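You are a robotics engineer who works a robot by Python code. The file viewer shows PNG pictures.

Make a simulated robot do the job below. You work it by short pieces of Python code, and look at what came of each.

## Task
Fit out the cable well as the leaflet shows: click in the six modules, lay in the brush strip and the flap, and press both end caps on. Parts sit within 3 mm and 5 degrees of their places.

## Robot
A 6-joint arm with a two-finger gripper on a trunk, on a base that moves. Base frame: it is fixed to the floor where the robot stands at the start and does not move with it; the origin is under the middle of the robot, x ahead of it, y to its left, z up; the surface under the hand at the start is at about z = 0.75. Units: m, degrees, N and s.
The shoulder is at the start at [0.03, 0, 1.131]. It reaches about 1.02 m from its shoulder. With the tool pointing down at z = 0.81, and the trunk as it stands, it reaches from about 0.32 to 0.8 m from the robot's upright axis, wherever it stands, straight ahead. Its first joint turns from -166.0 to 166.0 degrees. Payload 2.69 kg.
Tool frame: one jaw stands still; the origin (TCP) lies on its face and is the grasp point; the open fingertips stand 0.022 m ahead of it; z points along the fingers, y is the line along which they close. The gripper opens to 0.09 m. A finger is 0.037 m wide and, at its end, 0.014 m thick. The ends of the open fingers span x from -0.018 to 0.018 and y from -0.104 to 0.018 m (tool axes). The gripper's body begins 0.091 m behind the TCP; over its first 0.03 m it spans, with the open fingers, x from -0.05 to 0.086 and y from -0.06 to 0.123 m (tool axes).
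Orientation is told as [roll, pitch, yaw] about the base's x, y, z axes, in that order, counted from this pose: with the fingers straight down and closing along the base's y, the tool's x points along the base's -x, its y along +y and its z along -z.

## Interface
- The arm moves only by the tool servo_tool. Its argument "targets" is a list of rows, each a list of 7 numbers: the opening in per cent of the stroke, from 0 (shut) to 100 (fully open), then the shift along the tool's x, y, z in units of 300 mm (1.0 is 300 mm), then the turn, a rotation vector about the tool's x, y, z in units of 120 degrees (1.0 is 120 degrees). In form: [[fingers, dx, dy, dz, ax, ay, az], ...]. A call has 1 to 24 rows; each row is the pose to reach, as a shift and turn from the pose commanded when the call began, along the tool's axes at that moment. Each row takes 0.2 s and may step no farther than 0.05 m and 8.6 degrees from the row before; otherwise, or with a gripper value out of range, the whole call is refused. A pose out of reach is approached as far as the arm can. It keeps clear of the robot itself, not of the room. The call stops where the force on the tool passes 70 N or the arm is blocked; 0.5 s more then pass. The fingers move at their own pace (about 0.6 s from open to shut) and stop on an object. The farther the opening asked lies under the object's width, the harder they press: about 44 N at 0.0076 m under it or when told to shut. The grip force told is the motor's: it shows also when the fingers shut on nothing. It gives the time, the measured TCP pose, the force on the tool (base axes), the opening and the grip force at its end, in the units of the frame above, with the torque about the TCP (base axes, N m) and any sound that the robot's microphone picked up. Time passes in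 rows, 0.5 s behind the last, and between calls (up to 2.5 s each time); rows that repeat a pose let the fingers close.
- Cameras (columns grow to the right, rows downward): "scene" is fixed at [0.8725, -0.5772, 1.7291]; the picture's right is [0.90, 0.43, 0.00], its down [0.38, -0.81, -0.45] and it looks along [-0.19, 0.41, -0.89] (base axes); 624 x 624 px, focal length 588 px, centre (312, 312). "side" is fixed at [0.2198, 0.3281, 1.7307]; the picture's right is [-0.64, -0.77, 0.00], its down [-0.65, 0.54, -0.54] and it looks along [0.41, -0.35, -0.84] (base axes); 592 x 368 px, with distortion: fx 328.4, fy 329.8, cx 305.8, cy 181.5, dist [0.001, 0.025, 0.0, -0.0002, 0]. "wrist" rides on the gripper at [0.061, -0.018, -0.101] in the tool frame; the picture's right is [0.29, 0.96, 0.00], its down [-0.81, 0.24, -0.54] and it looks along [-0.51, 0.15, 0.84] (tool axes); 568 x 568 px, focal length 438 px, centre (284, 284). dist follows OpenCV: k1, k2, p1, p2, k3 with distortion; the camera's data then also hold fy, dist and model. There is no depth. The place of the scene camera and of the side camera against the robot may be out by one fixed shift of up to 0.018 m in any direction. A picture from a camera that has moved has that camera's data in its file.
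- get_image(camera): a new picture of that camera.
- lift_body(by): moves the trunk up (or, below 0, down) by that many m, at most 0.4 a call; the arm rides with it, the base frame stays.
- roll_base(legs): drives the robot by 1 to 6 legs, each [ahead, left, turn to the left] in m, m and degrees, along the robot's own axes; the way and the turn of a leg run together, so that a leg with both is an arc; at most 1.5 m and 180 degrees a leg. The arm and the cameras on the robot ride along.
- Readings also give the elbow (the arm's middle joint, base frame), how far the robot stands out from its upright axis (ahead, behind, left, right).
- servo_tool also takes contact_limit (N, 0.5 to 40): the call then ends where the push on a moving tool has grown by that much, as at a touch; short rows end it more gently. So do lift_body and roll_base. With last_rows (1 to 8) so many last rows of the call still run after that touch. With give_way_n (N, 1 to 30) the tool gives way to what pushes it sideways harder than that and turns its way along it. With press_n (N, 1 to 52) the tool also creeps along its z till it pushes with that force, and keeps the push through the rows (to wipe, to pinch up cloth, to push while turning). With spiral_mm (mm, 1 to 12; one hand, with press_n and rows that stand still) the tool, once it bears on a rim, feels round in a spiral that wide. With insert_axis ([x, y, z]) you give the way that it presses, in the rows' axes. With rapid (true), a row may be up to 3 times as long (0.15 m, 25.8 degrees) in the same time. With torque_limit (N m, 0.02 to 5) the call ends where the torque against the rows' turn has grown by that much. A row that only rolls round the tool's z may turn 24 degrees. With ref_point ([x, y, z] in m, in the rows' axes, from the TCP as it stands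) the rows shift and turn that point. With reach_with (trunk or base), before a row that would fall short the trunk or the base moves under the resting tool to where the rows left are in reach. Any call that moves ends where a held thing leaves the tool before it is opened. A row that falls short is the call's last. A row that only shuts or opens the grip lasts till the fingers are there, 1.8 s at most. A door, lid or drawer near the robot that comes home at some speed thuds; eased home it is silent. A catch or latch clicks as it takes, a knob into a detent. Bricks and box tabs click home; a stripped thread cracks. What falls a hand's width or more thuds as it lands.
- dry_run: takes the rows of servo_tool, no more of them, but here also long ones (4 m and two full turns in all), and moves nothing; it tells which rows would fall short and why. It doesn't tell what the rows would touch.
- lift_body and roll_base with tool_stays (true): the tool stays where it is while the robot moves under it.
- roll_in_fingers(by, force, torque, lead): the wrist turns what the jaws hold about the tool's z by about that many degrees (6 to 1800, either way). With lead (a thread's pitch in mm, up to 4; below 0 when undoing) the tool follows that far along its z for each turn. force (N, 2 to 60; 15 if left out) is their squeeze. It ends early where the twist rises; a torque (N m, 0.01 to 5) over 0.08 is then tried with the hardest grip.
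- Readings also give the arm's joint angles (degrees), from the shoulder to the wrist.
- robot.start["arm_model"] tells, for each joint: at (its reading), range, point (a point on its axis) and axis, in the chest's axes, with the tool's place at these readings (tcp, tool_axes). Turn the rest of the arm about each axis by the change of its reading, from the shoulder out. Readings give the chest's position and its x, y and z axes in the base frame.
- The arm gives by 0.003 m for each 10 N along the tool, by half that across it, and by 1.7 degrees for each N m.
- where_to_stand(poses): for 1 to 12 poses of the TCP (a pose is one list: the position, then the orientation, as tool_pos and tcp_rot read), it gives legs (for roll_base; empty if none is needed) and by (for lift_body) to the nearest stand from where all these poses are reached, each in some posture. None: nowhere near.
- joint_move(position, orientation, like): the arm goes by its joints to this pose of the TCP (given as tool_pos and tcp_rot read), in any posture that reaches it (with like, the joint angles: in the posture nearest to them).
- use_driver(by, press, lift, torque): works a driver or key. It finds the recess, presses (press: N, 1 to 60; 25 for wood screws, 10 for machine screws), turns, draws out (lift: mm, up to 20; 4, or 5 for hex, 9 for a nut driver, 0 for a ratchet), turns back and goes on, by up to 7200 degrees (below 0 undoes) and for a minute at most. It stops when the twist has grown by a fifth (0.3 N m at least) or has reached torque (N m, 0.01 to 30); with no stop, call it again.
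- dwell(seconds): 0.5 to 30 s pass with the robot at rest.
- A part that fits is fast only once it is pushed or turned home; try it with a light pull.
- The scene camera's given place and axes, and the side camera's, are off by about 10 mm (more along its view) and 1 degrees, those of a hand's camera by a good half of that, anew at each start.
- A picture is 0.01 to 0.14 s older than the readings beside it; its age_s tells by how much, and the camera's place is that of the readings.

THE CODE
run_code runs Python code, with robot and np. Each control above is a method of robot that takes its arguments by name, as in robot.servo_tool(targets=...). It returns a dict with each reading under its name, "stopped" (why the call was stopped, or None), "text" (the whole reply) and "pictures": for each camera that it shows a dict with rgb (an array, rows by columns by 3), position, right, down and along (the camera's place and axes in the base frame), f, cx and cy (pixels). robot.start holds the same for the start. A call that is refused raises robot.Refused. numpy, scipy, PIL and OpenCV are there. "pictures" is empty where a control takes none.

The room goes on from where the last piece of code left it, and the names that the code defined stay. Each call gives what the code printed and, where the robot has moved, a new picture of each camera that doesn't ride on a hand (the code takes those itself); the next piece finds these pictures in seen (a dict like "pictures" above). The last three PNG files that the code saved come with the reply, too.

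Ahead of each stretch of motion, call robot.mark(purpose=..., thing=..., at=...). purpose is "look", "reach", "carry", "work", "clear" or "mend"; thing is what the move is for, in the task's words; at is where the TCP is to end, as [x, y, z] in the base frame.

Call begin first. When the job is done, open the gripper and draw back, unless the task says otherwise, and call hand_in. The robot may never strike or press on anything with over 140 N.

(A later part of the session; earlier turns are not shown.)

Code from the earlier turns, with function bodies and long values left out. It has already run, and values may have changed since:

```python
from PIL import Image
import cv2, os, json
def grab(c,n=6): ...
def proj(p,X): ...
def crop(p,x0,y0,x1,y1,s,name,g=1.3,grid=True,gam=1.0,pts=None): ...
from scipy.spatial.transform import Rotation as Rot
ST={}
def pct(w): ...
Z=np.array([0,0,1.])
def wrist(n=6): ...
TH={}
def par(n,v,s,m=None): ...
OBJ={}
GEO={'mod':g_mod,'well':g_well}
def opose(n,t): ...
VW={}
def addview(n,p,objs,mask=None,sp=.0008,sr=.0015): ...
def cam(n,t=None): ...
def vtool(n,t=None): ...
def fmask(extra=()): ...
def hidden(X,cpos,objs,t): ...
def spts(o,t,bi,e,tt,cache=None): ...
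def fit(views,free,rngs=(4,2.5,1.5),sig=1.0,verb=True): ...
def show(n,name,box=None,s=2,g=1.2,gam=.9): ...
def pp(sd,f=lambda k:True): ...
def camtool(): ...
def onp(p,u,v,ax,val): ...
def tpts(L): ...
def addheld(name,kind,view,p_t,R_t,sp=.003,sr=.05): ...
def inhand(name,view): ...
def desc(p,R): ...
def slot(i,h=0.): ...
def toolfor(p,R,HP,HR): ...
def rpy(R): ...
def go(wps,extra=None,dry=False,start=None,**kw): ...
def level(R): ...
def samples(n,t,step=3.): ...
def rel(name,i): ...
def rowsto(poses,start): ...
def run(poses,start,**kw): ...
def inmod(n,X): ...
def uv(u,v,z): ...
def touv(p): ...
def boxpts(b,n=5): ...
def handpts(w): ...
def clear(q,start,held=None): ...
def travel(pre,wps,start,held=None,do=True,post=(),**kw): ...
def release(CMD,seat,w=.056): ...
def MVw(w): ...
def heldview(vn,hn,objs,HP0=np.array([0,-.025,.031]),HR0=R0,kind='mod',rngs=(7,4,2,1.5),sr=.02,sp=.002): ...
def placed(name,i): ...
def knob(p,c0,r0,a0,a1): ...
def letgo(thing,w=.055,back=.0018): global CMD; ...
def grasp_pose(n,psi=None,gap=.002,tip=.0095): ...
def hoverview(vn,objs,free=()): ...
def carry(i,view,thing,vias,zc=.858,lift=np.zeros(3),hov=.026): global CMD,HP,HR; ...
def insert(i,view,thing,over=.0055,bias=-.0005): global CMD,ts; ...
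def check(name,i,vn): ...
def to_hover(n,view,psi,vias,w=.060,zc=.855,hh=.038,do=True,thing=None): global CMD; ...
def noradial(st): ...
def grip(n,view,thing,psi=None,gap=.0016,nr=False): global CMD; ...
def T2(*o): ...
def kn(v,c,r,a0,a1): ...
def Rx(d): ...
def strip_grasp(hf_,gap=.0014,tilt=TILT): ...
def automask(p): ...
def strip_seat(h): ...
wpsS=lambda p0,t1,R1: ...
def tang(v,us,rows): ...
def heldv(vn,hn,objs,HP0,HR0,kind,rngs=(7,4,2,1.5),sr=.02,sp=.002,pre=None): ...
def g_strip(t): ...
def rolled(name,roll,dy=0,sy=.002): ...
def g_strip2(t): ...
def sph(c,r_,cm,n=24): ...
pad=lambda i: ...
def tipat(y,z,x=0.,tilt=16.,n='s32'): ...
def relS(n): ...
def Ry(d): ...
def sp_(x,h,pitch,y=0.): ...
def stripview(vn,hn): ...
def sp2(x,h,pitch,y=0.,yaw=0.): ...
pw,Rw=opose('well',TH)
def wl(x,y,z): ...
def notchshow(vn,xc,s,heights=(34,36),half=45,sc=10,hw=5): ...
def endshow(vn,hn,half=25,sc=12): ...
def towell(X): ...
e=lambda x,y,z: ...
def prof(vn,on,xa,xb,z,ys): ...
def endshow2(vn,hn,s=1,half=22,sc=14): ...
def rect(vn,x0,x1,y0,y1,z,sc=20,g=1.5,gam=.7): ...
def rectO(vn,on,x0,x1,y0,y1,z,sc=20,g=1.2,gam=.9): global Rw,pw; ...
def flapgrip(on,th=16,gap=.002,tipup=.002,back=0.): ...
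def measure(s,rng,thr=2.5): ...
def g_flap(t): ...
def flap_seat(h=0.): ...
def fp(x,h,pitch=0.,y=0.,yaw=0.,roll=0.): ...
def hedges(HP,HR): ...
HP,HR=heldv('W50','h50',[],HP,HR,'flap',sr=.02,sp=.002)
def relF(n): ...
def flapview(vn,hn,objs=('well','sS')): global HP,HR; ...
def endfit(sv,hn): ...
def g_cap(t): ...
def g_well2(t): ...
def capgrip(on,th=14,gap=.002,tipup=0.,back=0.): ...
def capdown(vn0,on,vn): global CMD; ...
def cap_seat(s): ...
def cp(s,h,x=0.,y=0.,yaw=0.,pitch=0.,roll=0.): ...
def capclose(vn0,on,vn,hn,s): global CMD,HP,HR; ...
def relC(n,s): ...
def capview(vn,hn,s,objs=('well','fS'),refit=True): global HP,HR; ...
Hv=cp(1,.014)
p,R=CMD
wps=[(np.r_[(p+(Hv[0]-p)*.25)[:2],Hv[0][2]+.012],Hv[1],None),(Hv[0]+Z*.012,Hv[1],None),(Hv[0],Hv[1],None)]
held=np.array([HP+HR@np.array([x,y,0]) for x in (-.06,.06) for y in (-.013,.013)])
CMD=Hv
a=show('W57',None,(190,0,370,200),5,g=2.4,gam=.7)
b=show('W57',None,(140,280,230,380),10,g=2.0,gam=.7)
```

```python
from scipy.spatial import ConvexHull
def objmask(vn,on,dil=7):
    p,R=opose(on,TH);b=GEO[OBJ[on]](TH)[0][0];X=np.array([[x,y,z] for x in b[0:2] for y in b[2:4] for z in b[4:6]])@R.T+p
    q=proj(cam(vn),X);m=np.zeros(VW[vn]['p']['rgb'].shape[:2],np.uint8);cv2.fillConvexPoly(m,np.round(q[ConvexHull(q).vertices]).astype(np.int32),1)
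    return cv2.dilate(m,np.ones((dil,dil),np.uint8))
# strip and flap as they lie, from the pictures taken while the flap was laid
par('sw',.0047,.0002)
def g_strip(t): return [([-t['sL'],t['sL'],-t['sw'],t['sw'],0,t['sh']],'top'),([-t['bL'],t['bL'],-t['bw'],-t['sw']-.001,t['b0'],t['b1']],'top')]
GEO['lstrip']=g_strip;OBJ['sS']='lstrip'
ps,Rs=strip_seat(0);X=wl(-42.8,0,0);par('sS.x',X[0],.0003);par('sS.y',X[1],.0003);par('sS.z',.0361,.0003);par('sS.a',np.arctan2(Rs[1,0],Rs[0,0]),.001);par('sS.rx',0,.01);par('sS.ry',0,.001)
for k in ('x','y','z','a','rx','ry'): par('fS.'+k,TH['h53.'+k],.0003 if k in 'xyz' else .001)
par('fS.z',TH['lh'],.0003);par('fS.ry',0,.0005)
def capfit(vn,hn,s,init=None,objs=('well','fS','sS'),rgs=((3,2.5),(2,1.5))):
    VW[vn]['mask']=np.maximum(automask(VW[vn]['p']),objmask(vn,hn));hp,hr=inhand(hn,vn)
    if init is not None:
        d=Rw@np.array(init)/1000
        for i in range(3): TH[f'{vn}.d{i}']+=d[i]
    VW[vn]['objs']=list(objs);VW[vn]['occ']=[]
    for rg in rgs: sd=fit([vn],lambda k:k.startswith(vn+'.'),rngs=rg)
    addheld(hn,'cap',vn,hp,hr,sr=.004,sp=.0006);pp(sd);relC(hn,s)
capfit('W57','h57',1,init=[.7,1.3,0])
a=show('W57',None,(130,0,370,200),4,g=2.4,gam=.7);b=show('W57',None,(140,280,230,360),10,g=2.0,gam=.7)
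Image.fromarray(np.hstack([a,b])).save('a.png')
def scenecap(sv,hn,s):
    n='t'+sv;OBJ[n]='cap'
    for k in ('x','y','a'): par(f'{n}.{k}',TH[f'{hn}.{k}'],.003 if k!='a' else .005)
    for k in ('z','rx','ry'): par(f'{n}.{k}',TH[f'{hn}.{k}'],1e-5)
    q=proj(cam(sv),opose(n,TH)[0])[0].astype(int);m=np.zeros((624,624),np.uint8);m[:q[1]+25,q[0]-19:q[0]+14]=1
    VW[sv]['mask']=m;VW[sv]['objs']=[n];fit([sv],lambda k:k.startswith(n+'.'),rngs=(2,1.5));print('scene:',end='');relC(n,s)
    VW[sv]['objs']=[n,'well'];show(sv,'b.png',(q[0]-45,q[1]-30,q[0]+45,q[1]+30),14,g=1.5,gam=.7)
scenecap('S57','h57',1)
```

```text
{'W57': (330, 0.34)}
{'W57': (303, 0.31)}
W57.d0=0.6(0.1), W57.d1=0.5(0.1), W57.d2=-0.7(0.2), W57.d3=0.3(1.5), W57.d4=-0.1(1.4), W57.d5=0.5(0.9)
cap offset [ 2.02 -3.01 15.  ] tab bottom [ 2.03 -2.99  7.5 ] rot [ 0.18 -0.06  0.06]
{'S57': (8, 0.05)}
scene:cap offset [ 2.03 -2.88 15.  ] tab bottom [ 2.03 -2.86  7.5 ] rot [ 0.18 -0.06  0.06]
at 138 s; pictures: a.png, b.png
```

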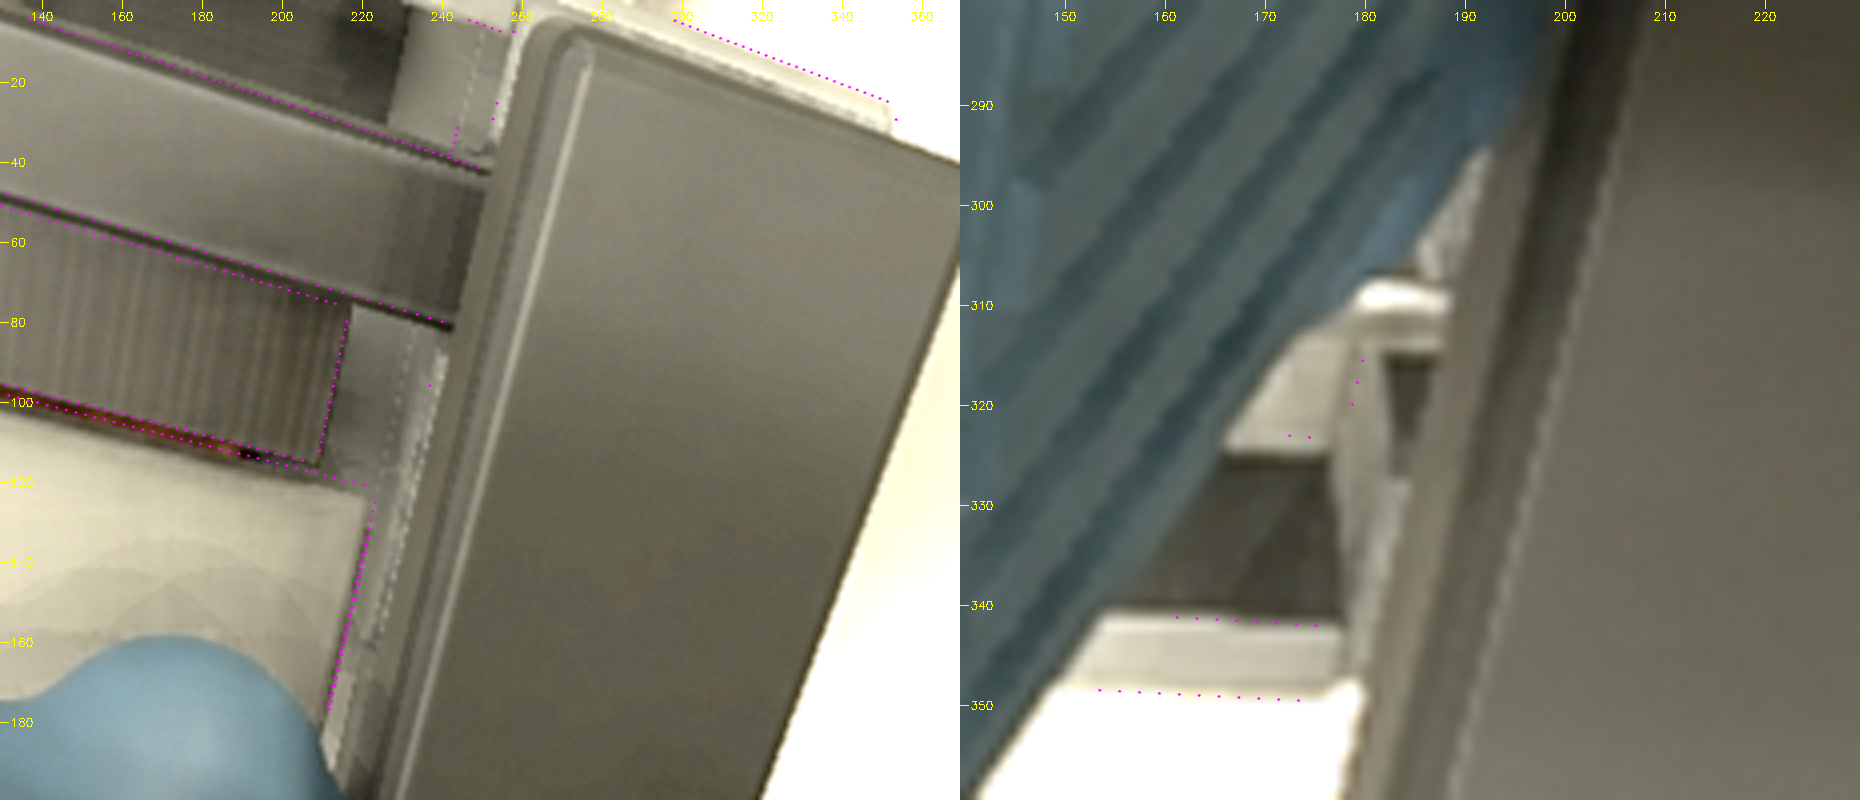

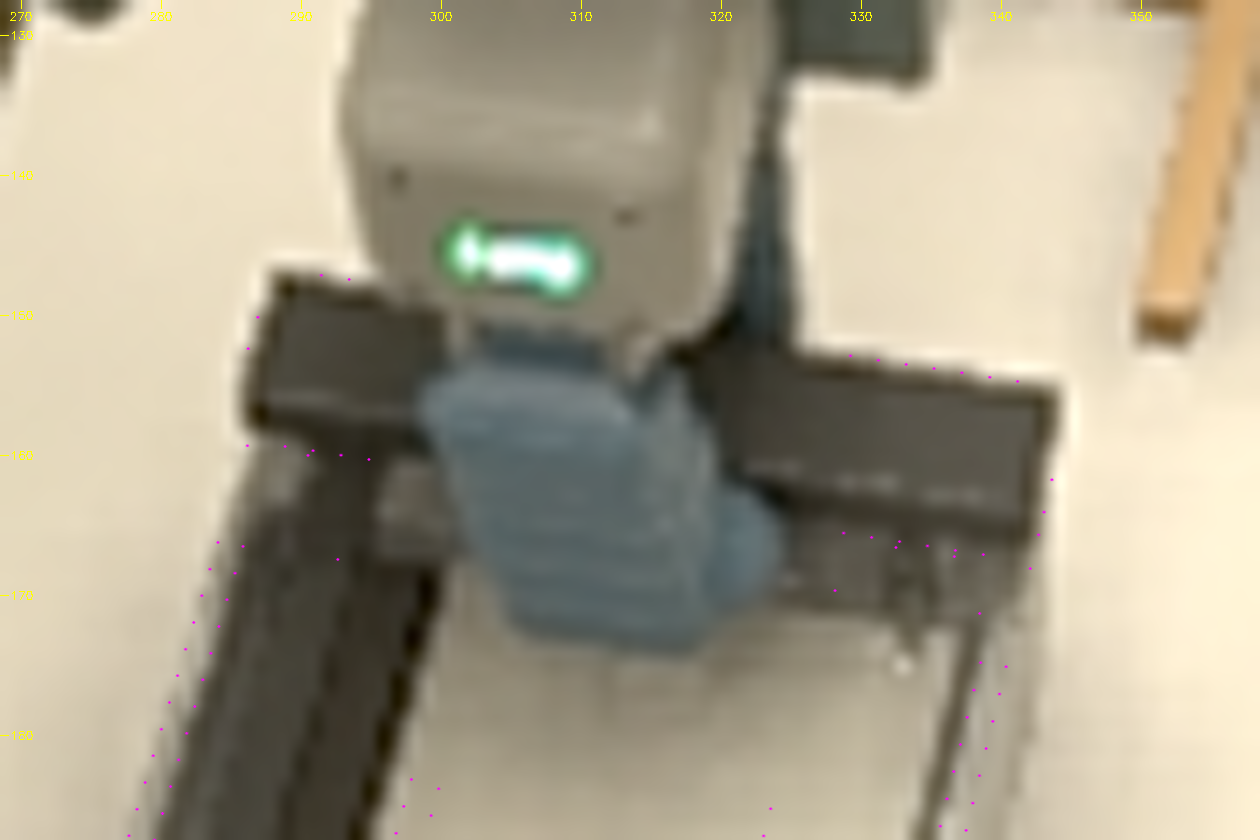

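```python
sd=fit(['W57'],lambda k:k.startswith(('W57.','fS.x','fS.y')),rngs=(4,2.5,1.5));pp(sd)
addheld('h57','cap','W57',HP,HR,sr=.004,sp=.0006);relC('h57',1)
CMD=vtool('W57');g=ST['g']
Ps=[cp(1,.0125,x=.0006,y=-.0009),cp(1,.0098,x=.0003,y=-.0004)]
r=run([(p,R,g) for p,R in Ps],CMD,contact_limit=4);CMD=Ps[-1]
def caplook(vn,hn,s,rgs=((5,3),(2.5,2,1.5)),prev=None):
    p=wrist(8);addview(vn,p,[hn],automask(p),sp=.001);addheld(hn,'cap',vn,HP,HR,sr=.004,sp=.0006)
    if prev:
        for i in range(3): TH[f'{vn}.d{i}']=TH[f'{prev}.d{i}']
        addheld(hn,'cap',vn,HP,HR,sr=.004,sp=.0006)
    fit([vn],lambda k:k.startswith(hn+'.'),rngs=(3,1.5));print('in hand',desc(*inhand(hn,vn)))
    capfit(vn,hn,s,rgs=rgs);ps,Rs=cap_seat(s);print('F,T well frame',Rs.T@np.array(ST['r']['wrist_force']),Rs.T@np.array(ST['r']['torque']))
    a=show(vn,None,(130,0,400,200),4,g=2.4,gam=.7);b=show(vn,None,(130,290,240,390),8,g=2.0,gam=.7)
    Image.fromarray(np.hstack([a,b])).save('a.png')
    addview('S'+vn[1:],grab('scene',10),[hn],None);scenecap('S'+vn[1:],hn,s)
caplook('W58','h58',1,prev='W57')
```

```text
{'W57': (348, 0.27)}
fS.x=568.0(0.1), fS.y=17.4(0.2), W57.d0=0.6(0.1), W57.d1=0.5(0.1), W57.d2=-0.8(0.2), W57.d3=0.4(1.4), W57.d4=-0.2(1.4), W57.d5=0.6(0.8)
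cap offset [ 2.02 -3.01 14.97] tab bottom [ 2.02 -2.98  7.47] rot [ 0.19 -0.06  0.06]
t 138.8 p [0.5148, 0.1888, 0.8259] rot [14.3, -0.6, 12.9] F [-0.9, -0.7, -0.2] T [0.02, 0.02, -0.02] w 0.0252 38.9 | stop: None ["joints allow a turn about the tool's z of: [150.0, -190.0]"]
{'W58': (110, 0.07)}
in hand (array([  1.06, -14.33,  16.94]), array([-14.17,   0.27,   0.02]))
{'W58': (397, 0.4)}
{'W58': (381, 0.31)}
W58.d0=1.1(0.1), W58.d1=-0.3(0.1), W58.d2=-1.5(0.2), W58.d3=0.7(1.4), W58.d4=-0.4(1.4), W58.d5=-0.5(0.9)
cap offset [-0.37  1.05  9.61] tab bottom [-0.34  1.07  2.11] rot [ 0.12 -0.23  0.02]
F,T well frame [-1.0331 -0.4825 -0.2   ] [ 0.0239  0.0151 -0.02  ]
{'S58': (8, 0.08)}
scene:cap offset [0.26 1.03 9.61] tab bottom [0.29 1.05 2.11] rot [ 0.12 -0.23  0.03]
at 139 s; pictures: scene, side, a.png, b.png
```

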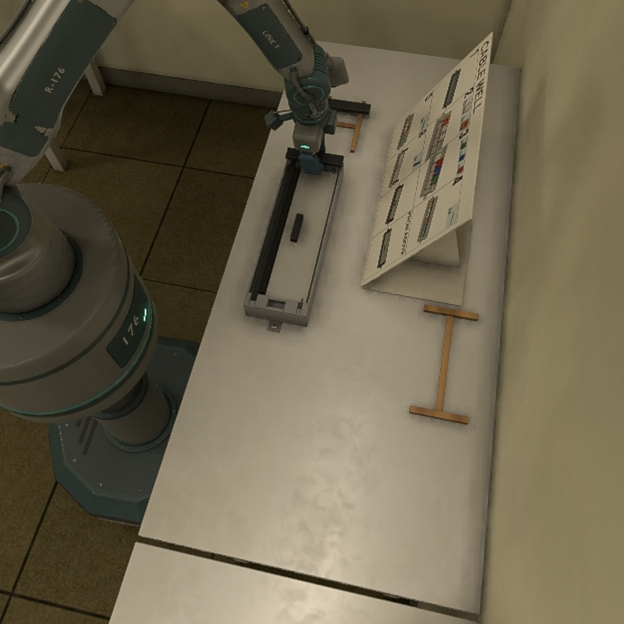

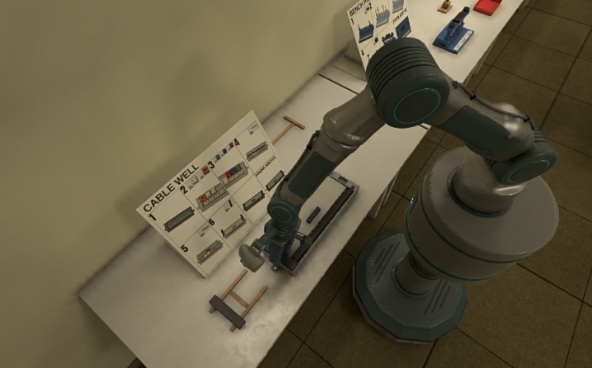

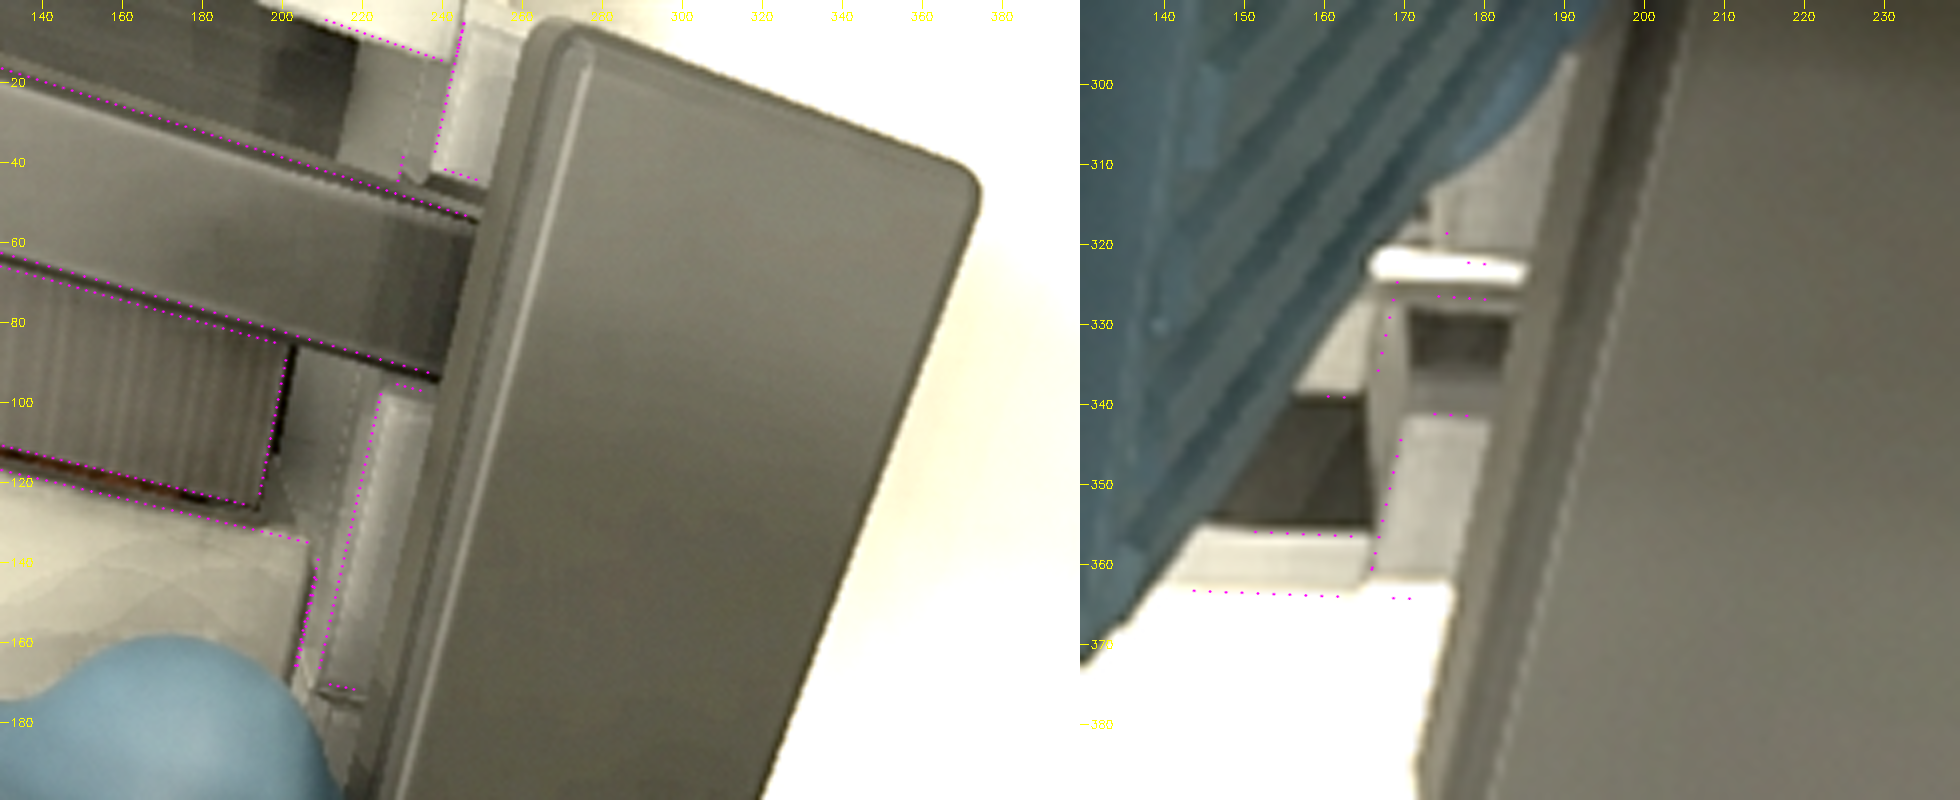

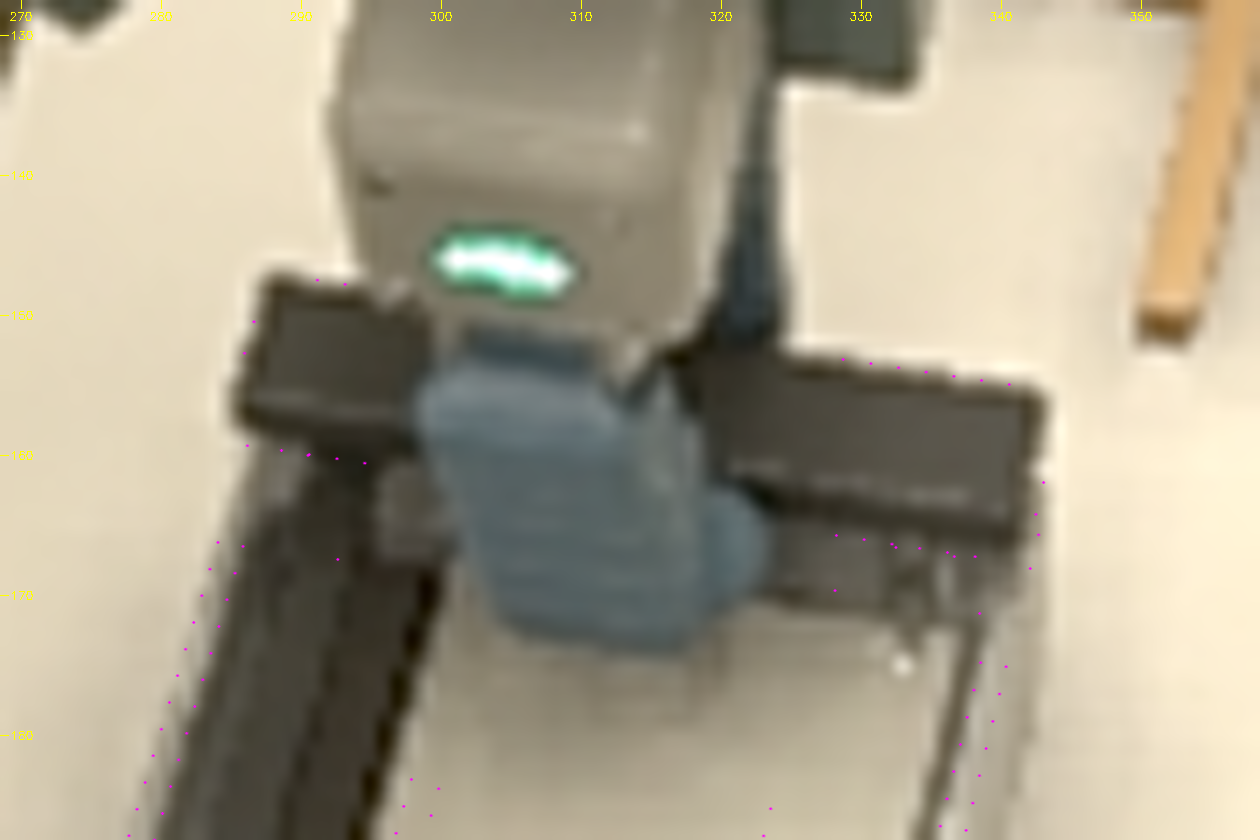

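```python
CMD=vtool('W58')
Ps=[cp(1,h,x=0.,y=-.0001) for h in (.009,.007,.005,.003,.001,-.001)]
r=run([(p,R,g) for p,R in Ps],CMD,contact_limit=5);print(r['text'][-250:])
caplook('W59','h59',1,prev='W58')
```

```text
t 140.4 p [0.5142, 0.1885, 0.817] rot [14.2, -0.2, 12.9] F [0.7, -1.4, -0.9] T [0.1, -0.03, 0.03] w 0.0252 39.0 | stop: None ["joints allow a turn about the tool's z of: [150.0, -190.0]", 'heard: snap']
wn, up): [-0.2, 0.34]
robot x, y, heading: [0.2298, -0.3407, 14.9]
stands out: [0.475, 0.27, 0.546, 0.27]
chest position: [0.2338, -0.3395, 1.1305]
chest axes: [[0.9663, 0.2572, -0.0025], [-0.2572, 0.9663, -0.0022], [0.0019, 0.0028, 1.0]]
heard: snap
{'W59': (105, 0.06)}
in hand (array([  1.06, -14.34,  16.96]), array([-14.16,   0.28,   0.03]))
{'W59': (243, 0.8)}
{'W59': (229, 0.87)}
W59.d0=1.4(0.1), W59.d1=1.3(0.1), W59.d2=-2.8(0.1), W59.d3=0.7(1.5), W59.d4=-0.3(1.4), W59.d5=-0.7(1.3)
cap offset [-0.2   0.65 -3.05] tab bottom [ -0.22   0.68 -10.55] rot [0.22 0.16 0.12]
F,T well frame [ 0.3714 -1.5206 -0.9   ] [ 0.0908 -0.0515  0.03  ]
{'S59': (11, 0.21)}
scene:cap offset [-0.18  2.48 -3.05] tab bottom [ -0.2    2.51 -10.55] rot [0.22 0.16 0.14]
at 140 s; pictures: scene, side, a.png, b.png
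```

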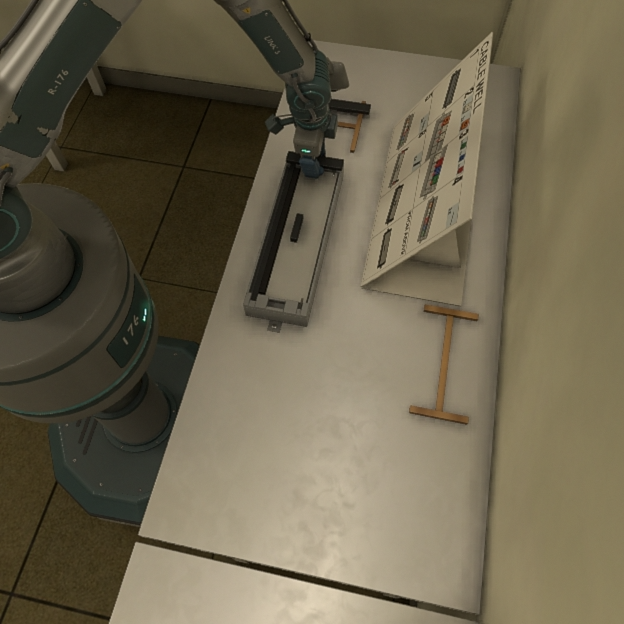

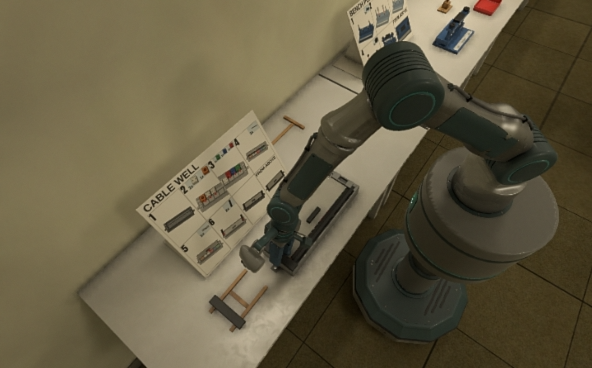

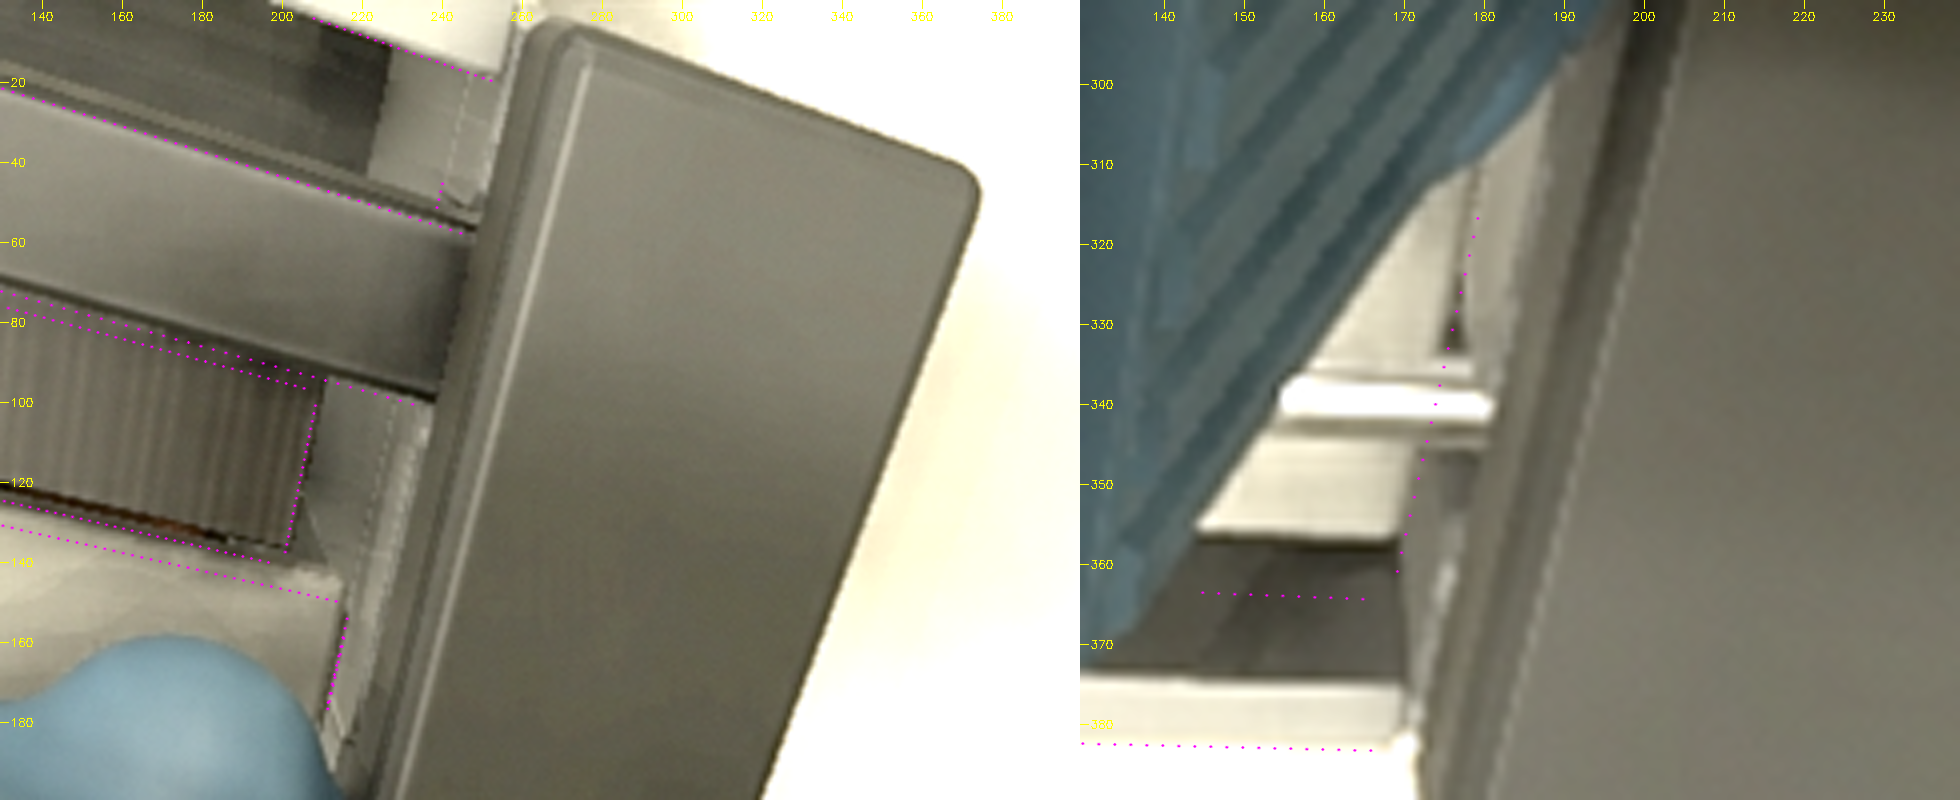

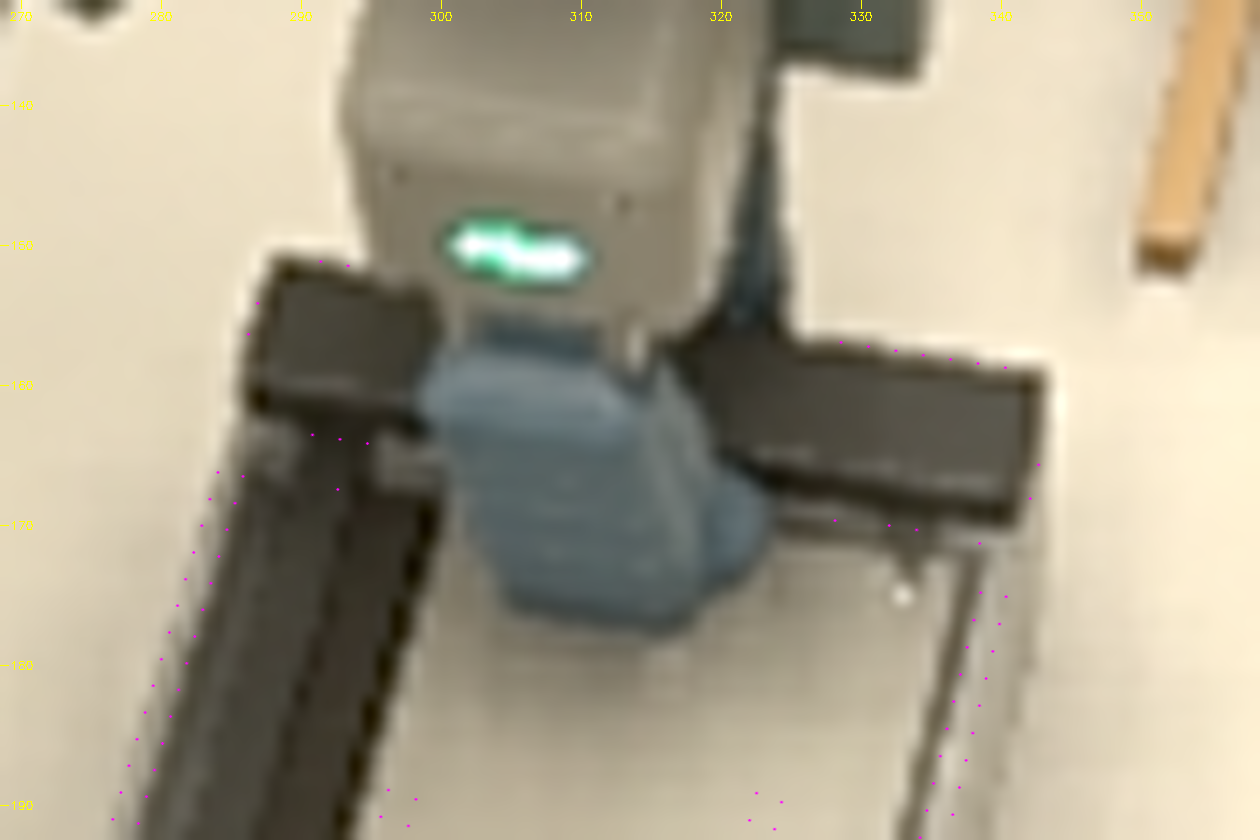

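```python
hp,hr=inhand('h59','W59')
for i in range(3): TH[f'W59.d{i}']=TH[f'W58.d{i}']
TH['W59.d2']+=.0015
addheld('h59','cap','W59',hp,hr,sr=.004,sp=.0006)
capfit('W59','h59',1,rgs=((4,3),(2.5,2,1.5)))
a=show('W59',None,(130,0,400,200),4,g=2.4,gam=.7);b=show('W59',None,(130,300,240,400),8,g=2.0,gam=.7)
Image.fromarray(np.hstack([a,b])).save('a.png');scenecap('S59','h59',1)
```

```text
{'W59': (336, 0.7)}
{'W59': (290, 0.39)}
W59.d0=1.2(0.1), W59.d1=0.5(0.1), W59.d2=1.2(0.1), W59.d3=0.5(1.5), W59.d4=-1.0(1.4), W59.d5=-0.9(1.2)
cap offset [-0.58 -0.09  0.91] tab bottom [-0.6  -0.06 -6.59] rot [0.2  0.13 0.11]
{'S59': (9, 0.1)}
scene:cap offset [ 0.34 -0.54  0.91] tab bottom [ 0.33 -0.51 -6.59] rot [0.2  0.13 0.12]
at 140 s; pictures: a.png, b.png
```

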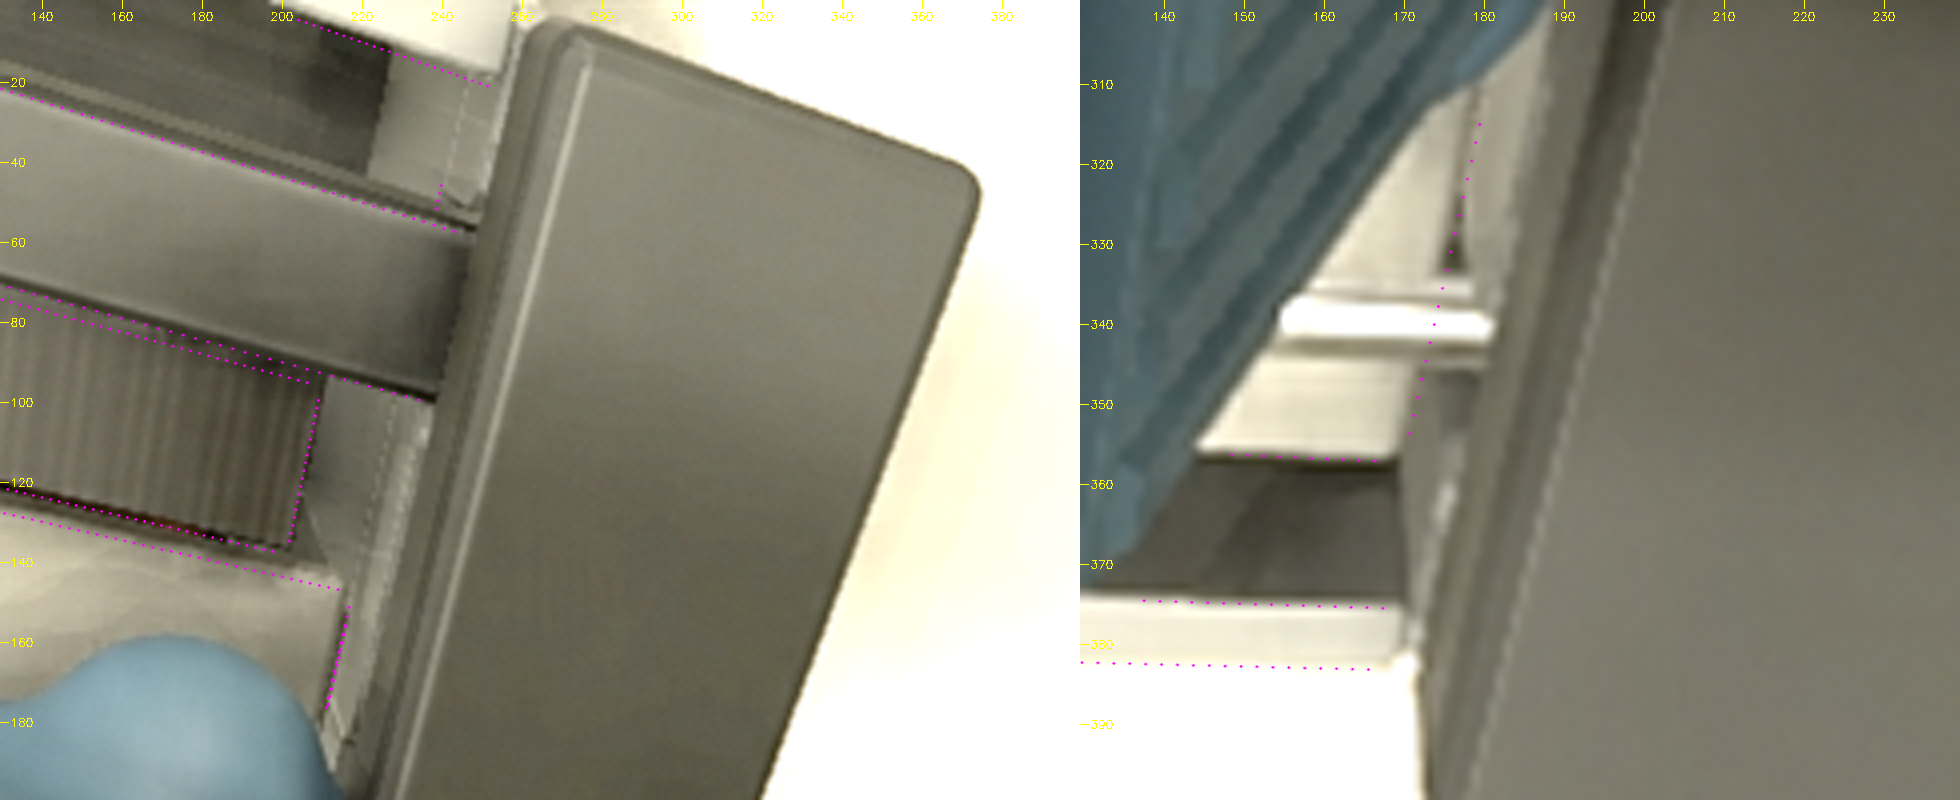

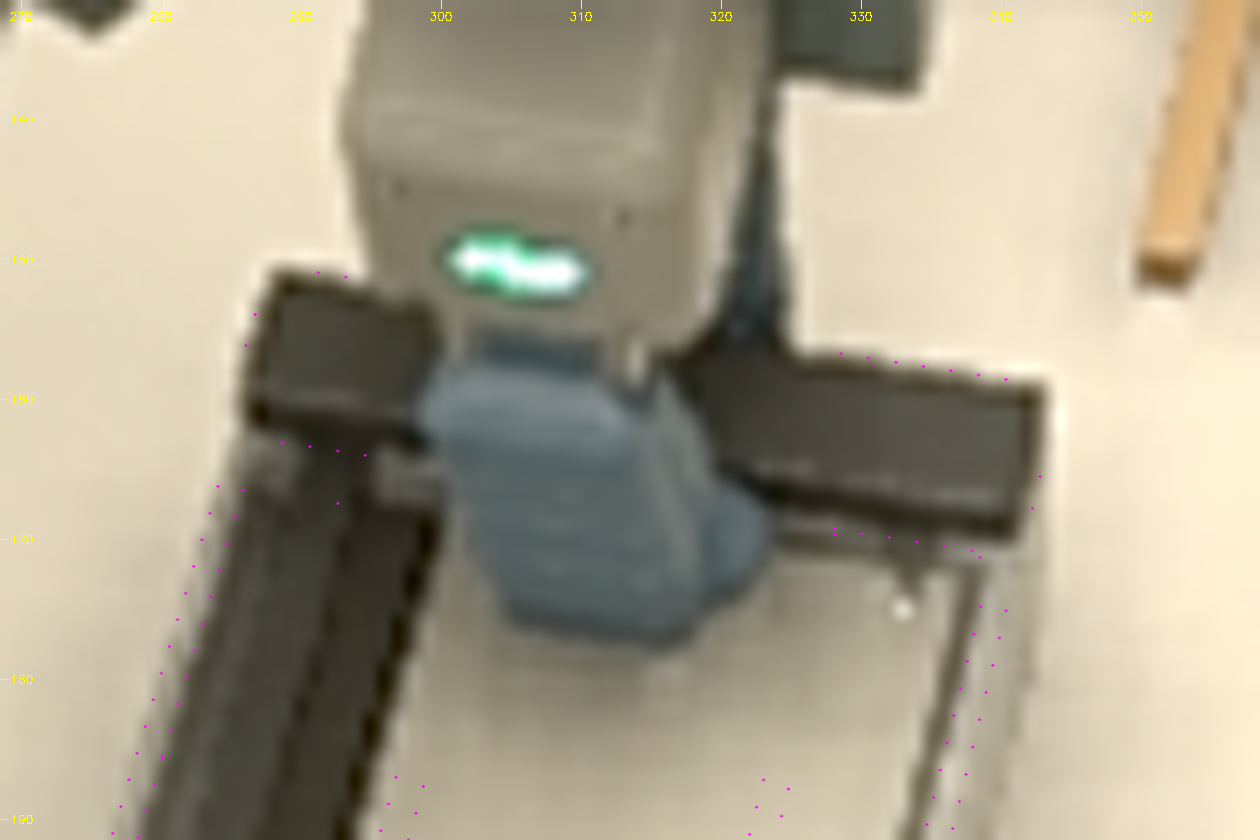

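```python
CMD=vtool('W59');p,R=CMD
robot.mark(purpose='work',thing='end cap',at=(p-Z*.001).tolist())
r=run([(p-Z*d,R,g) for d in (.0025,.005,.007)],CMD);CMD=(p-Z*.007,R)
def caplook2(vn,hn,s,prev):
    global HP,HR
    p=wrist(8);addview(vn,p,[hn],automask(p),sp=.001)
    tp0,tR0=vtool(prev);tp,tR=vtool(vn)
    for i in range(3): TH[f'{vn}.d{i}']=(tp0-tp)[i]      # start from the pose of the view before
    addheld(hn,'cap',vn,HP,HR,sr=.01,sp=.001)
    fit([vn],lambda k:k.startswith(hn+'.'),rngs=(4,3,1.5));HP,HR=inhand(hn,vn);print('in hand',desc(HP,HR))
    capfit(vn,hn,s,rgs=((4,3),(2.5,2,1.5)));ps,Rs=cap_seat(s);print('F,T well frame',Rs.T@np.array(ST['r']['wrist_force']),Rs.T@np.array(ST['r']['torque']))
    a=show(vn,None,(130,0,400,200),4,g=2.4,gam=.7);b=show(vn,None,(130,300,240,400),8,g=2.0,gam=.7)
    Image.fromarray(np.hstack([a,b])).save('a.png')
    addview('S'+vn[1:],grab('scene',10),[hn],None);scenecap('S'+vn[1:],hn,s)
caplook2('W60','h60',1,'W59')
```

```text
t 141.1 p [0.5142, 0.1884, 0.817] rot [14.3, -0.2, 12.9] F [-1.8, -6.6, 18.2] T [-0.02, -0.04, 0.01] w 0.0252 38.9 | stop: None ["joints allow a turn about the tool's z of: [150.0, -190.0]"]
{'W60': (106, 0.06)}
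in hand (array([  1.06, -14.34,  16.97]), array([-14.27,   0.26,   0.03]))
{'W60': (373, 0.36)}
{'W60': (368, 0.32)}
W60.d0=1.8(0.1), W60.d1=0.7(0.1), W60.d2=0.5(0.1), W60.d3=0.7(1.4), W60.d4=-0.8(1.4), W60.d5=-0.6(1.0)
cap offset [0.04 0.02 0.28] tab bottom [ 0.03  0.04 -7.22] rot [0.12 0.13 0.11]
F,T well frame [-3.2217 -6.0349 18.2   ] [-0.0284 -0.0346  0.01  ]
{'S60': (10, 0.07)}
scene:cap offset [ 0.39 -0.05  0.28] tab bottom [ 0.37 -0.04 -7.22] rot [0.12 0.13 0.12]
at 141 s; pictures: scene, side, a.png, b.png
```

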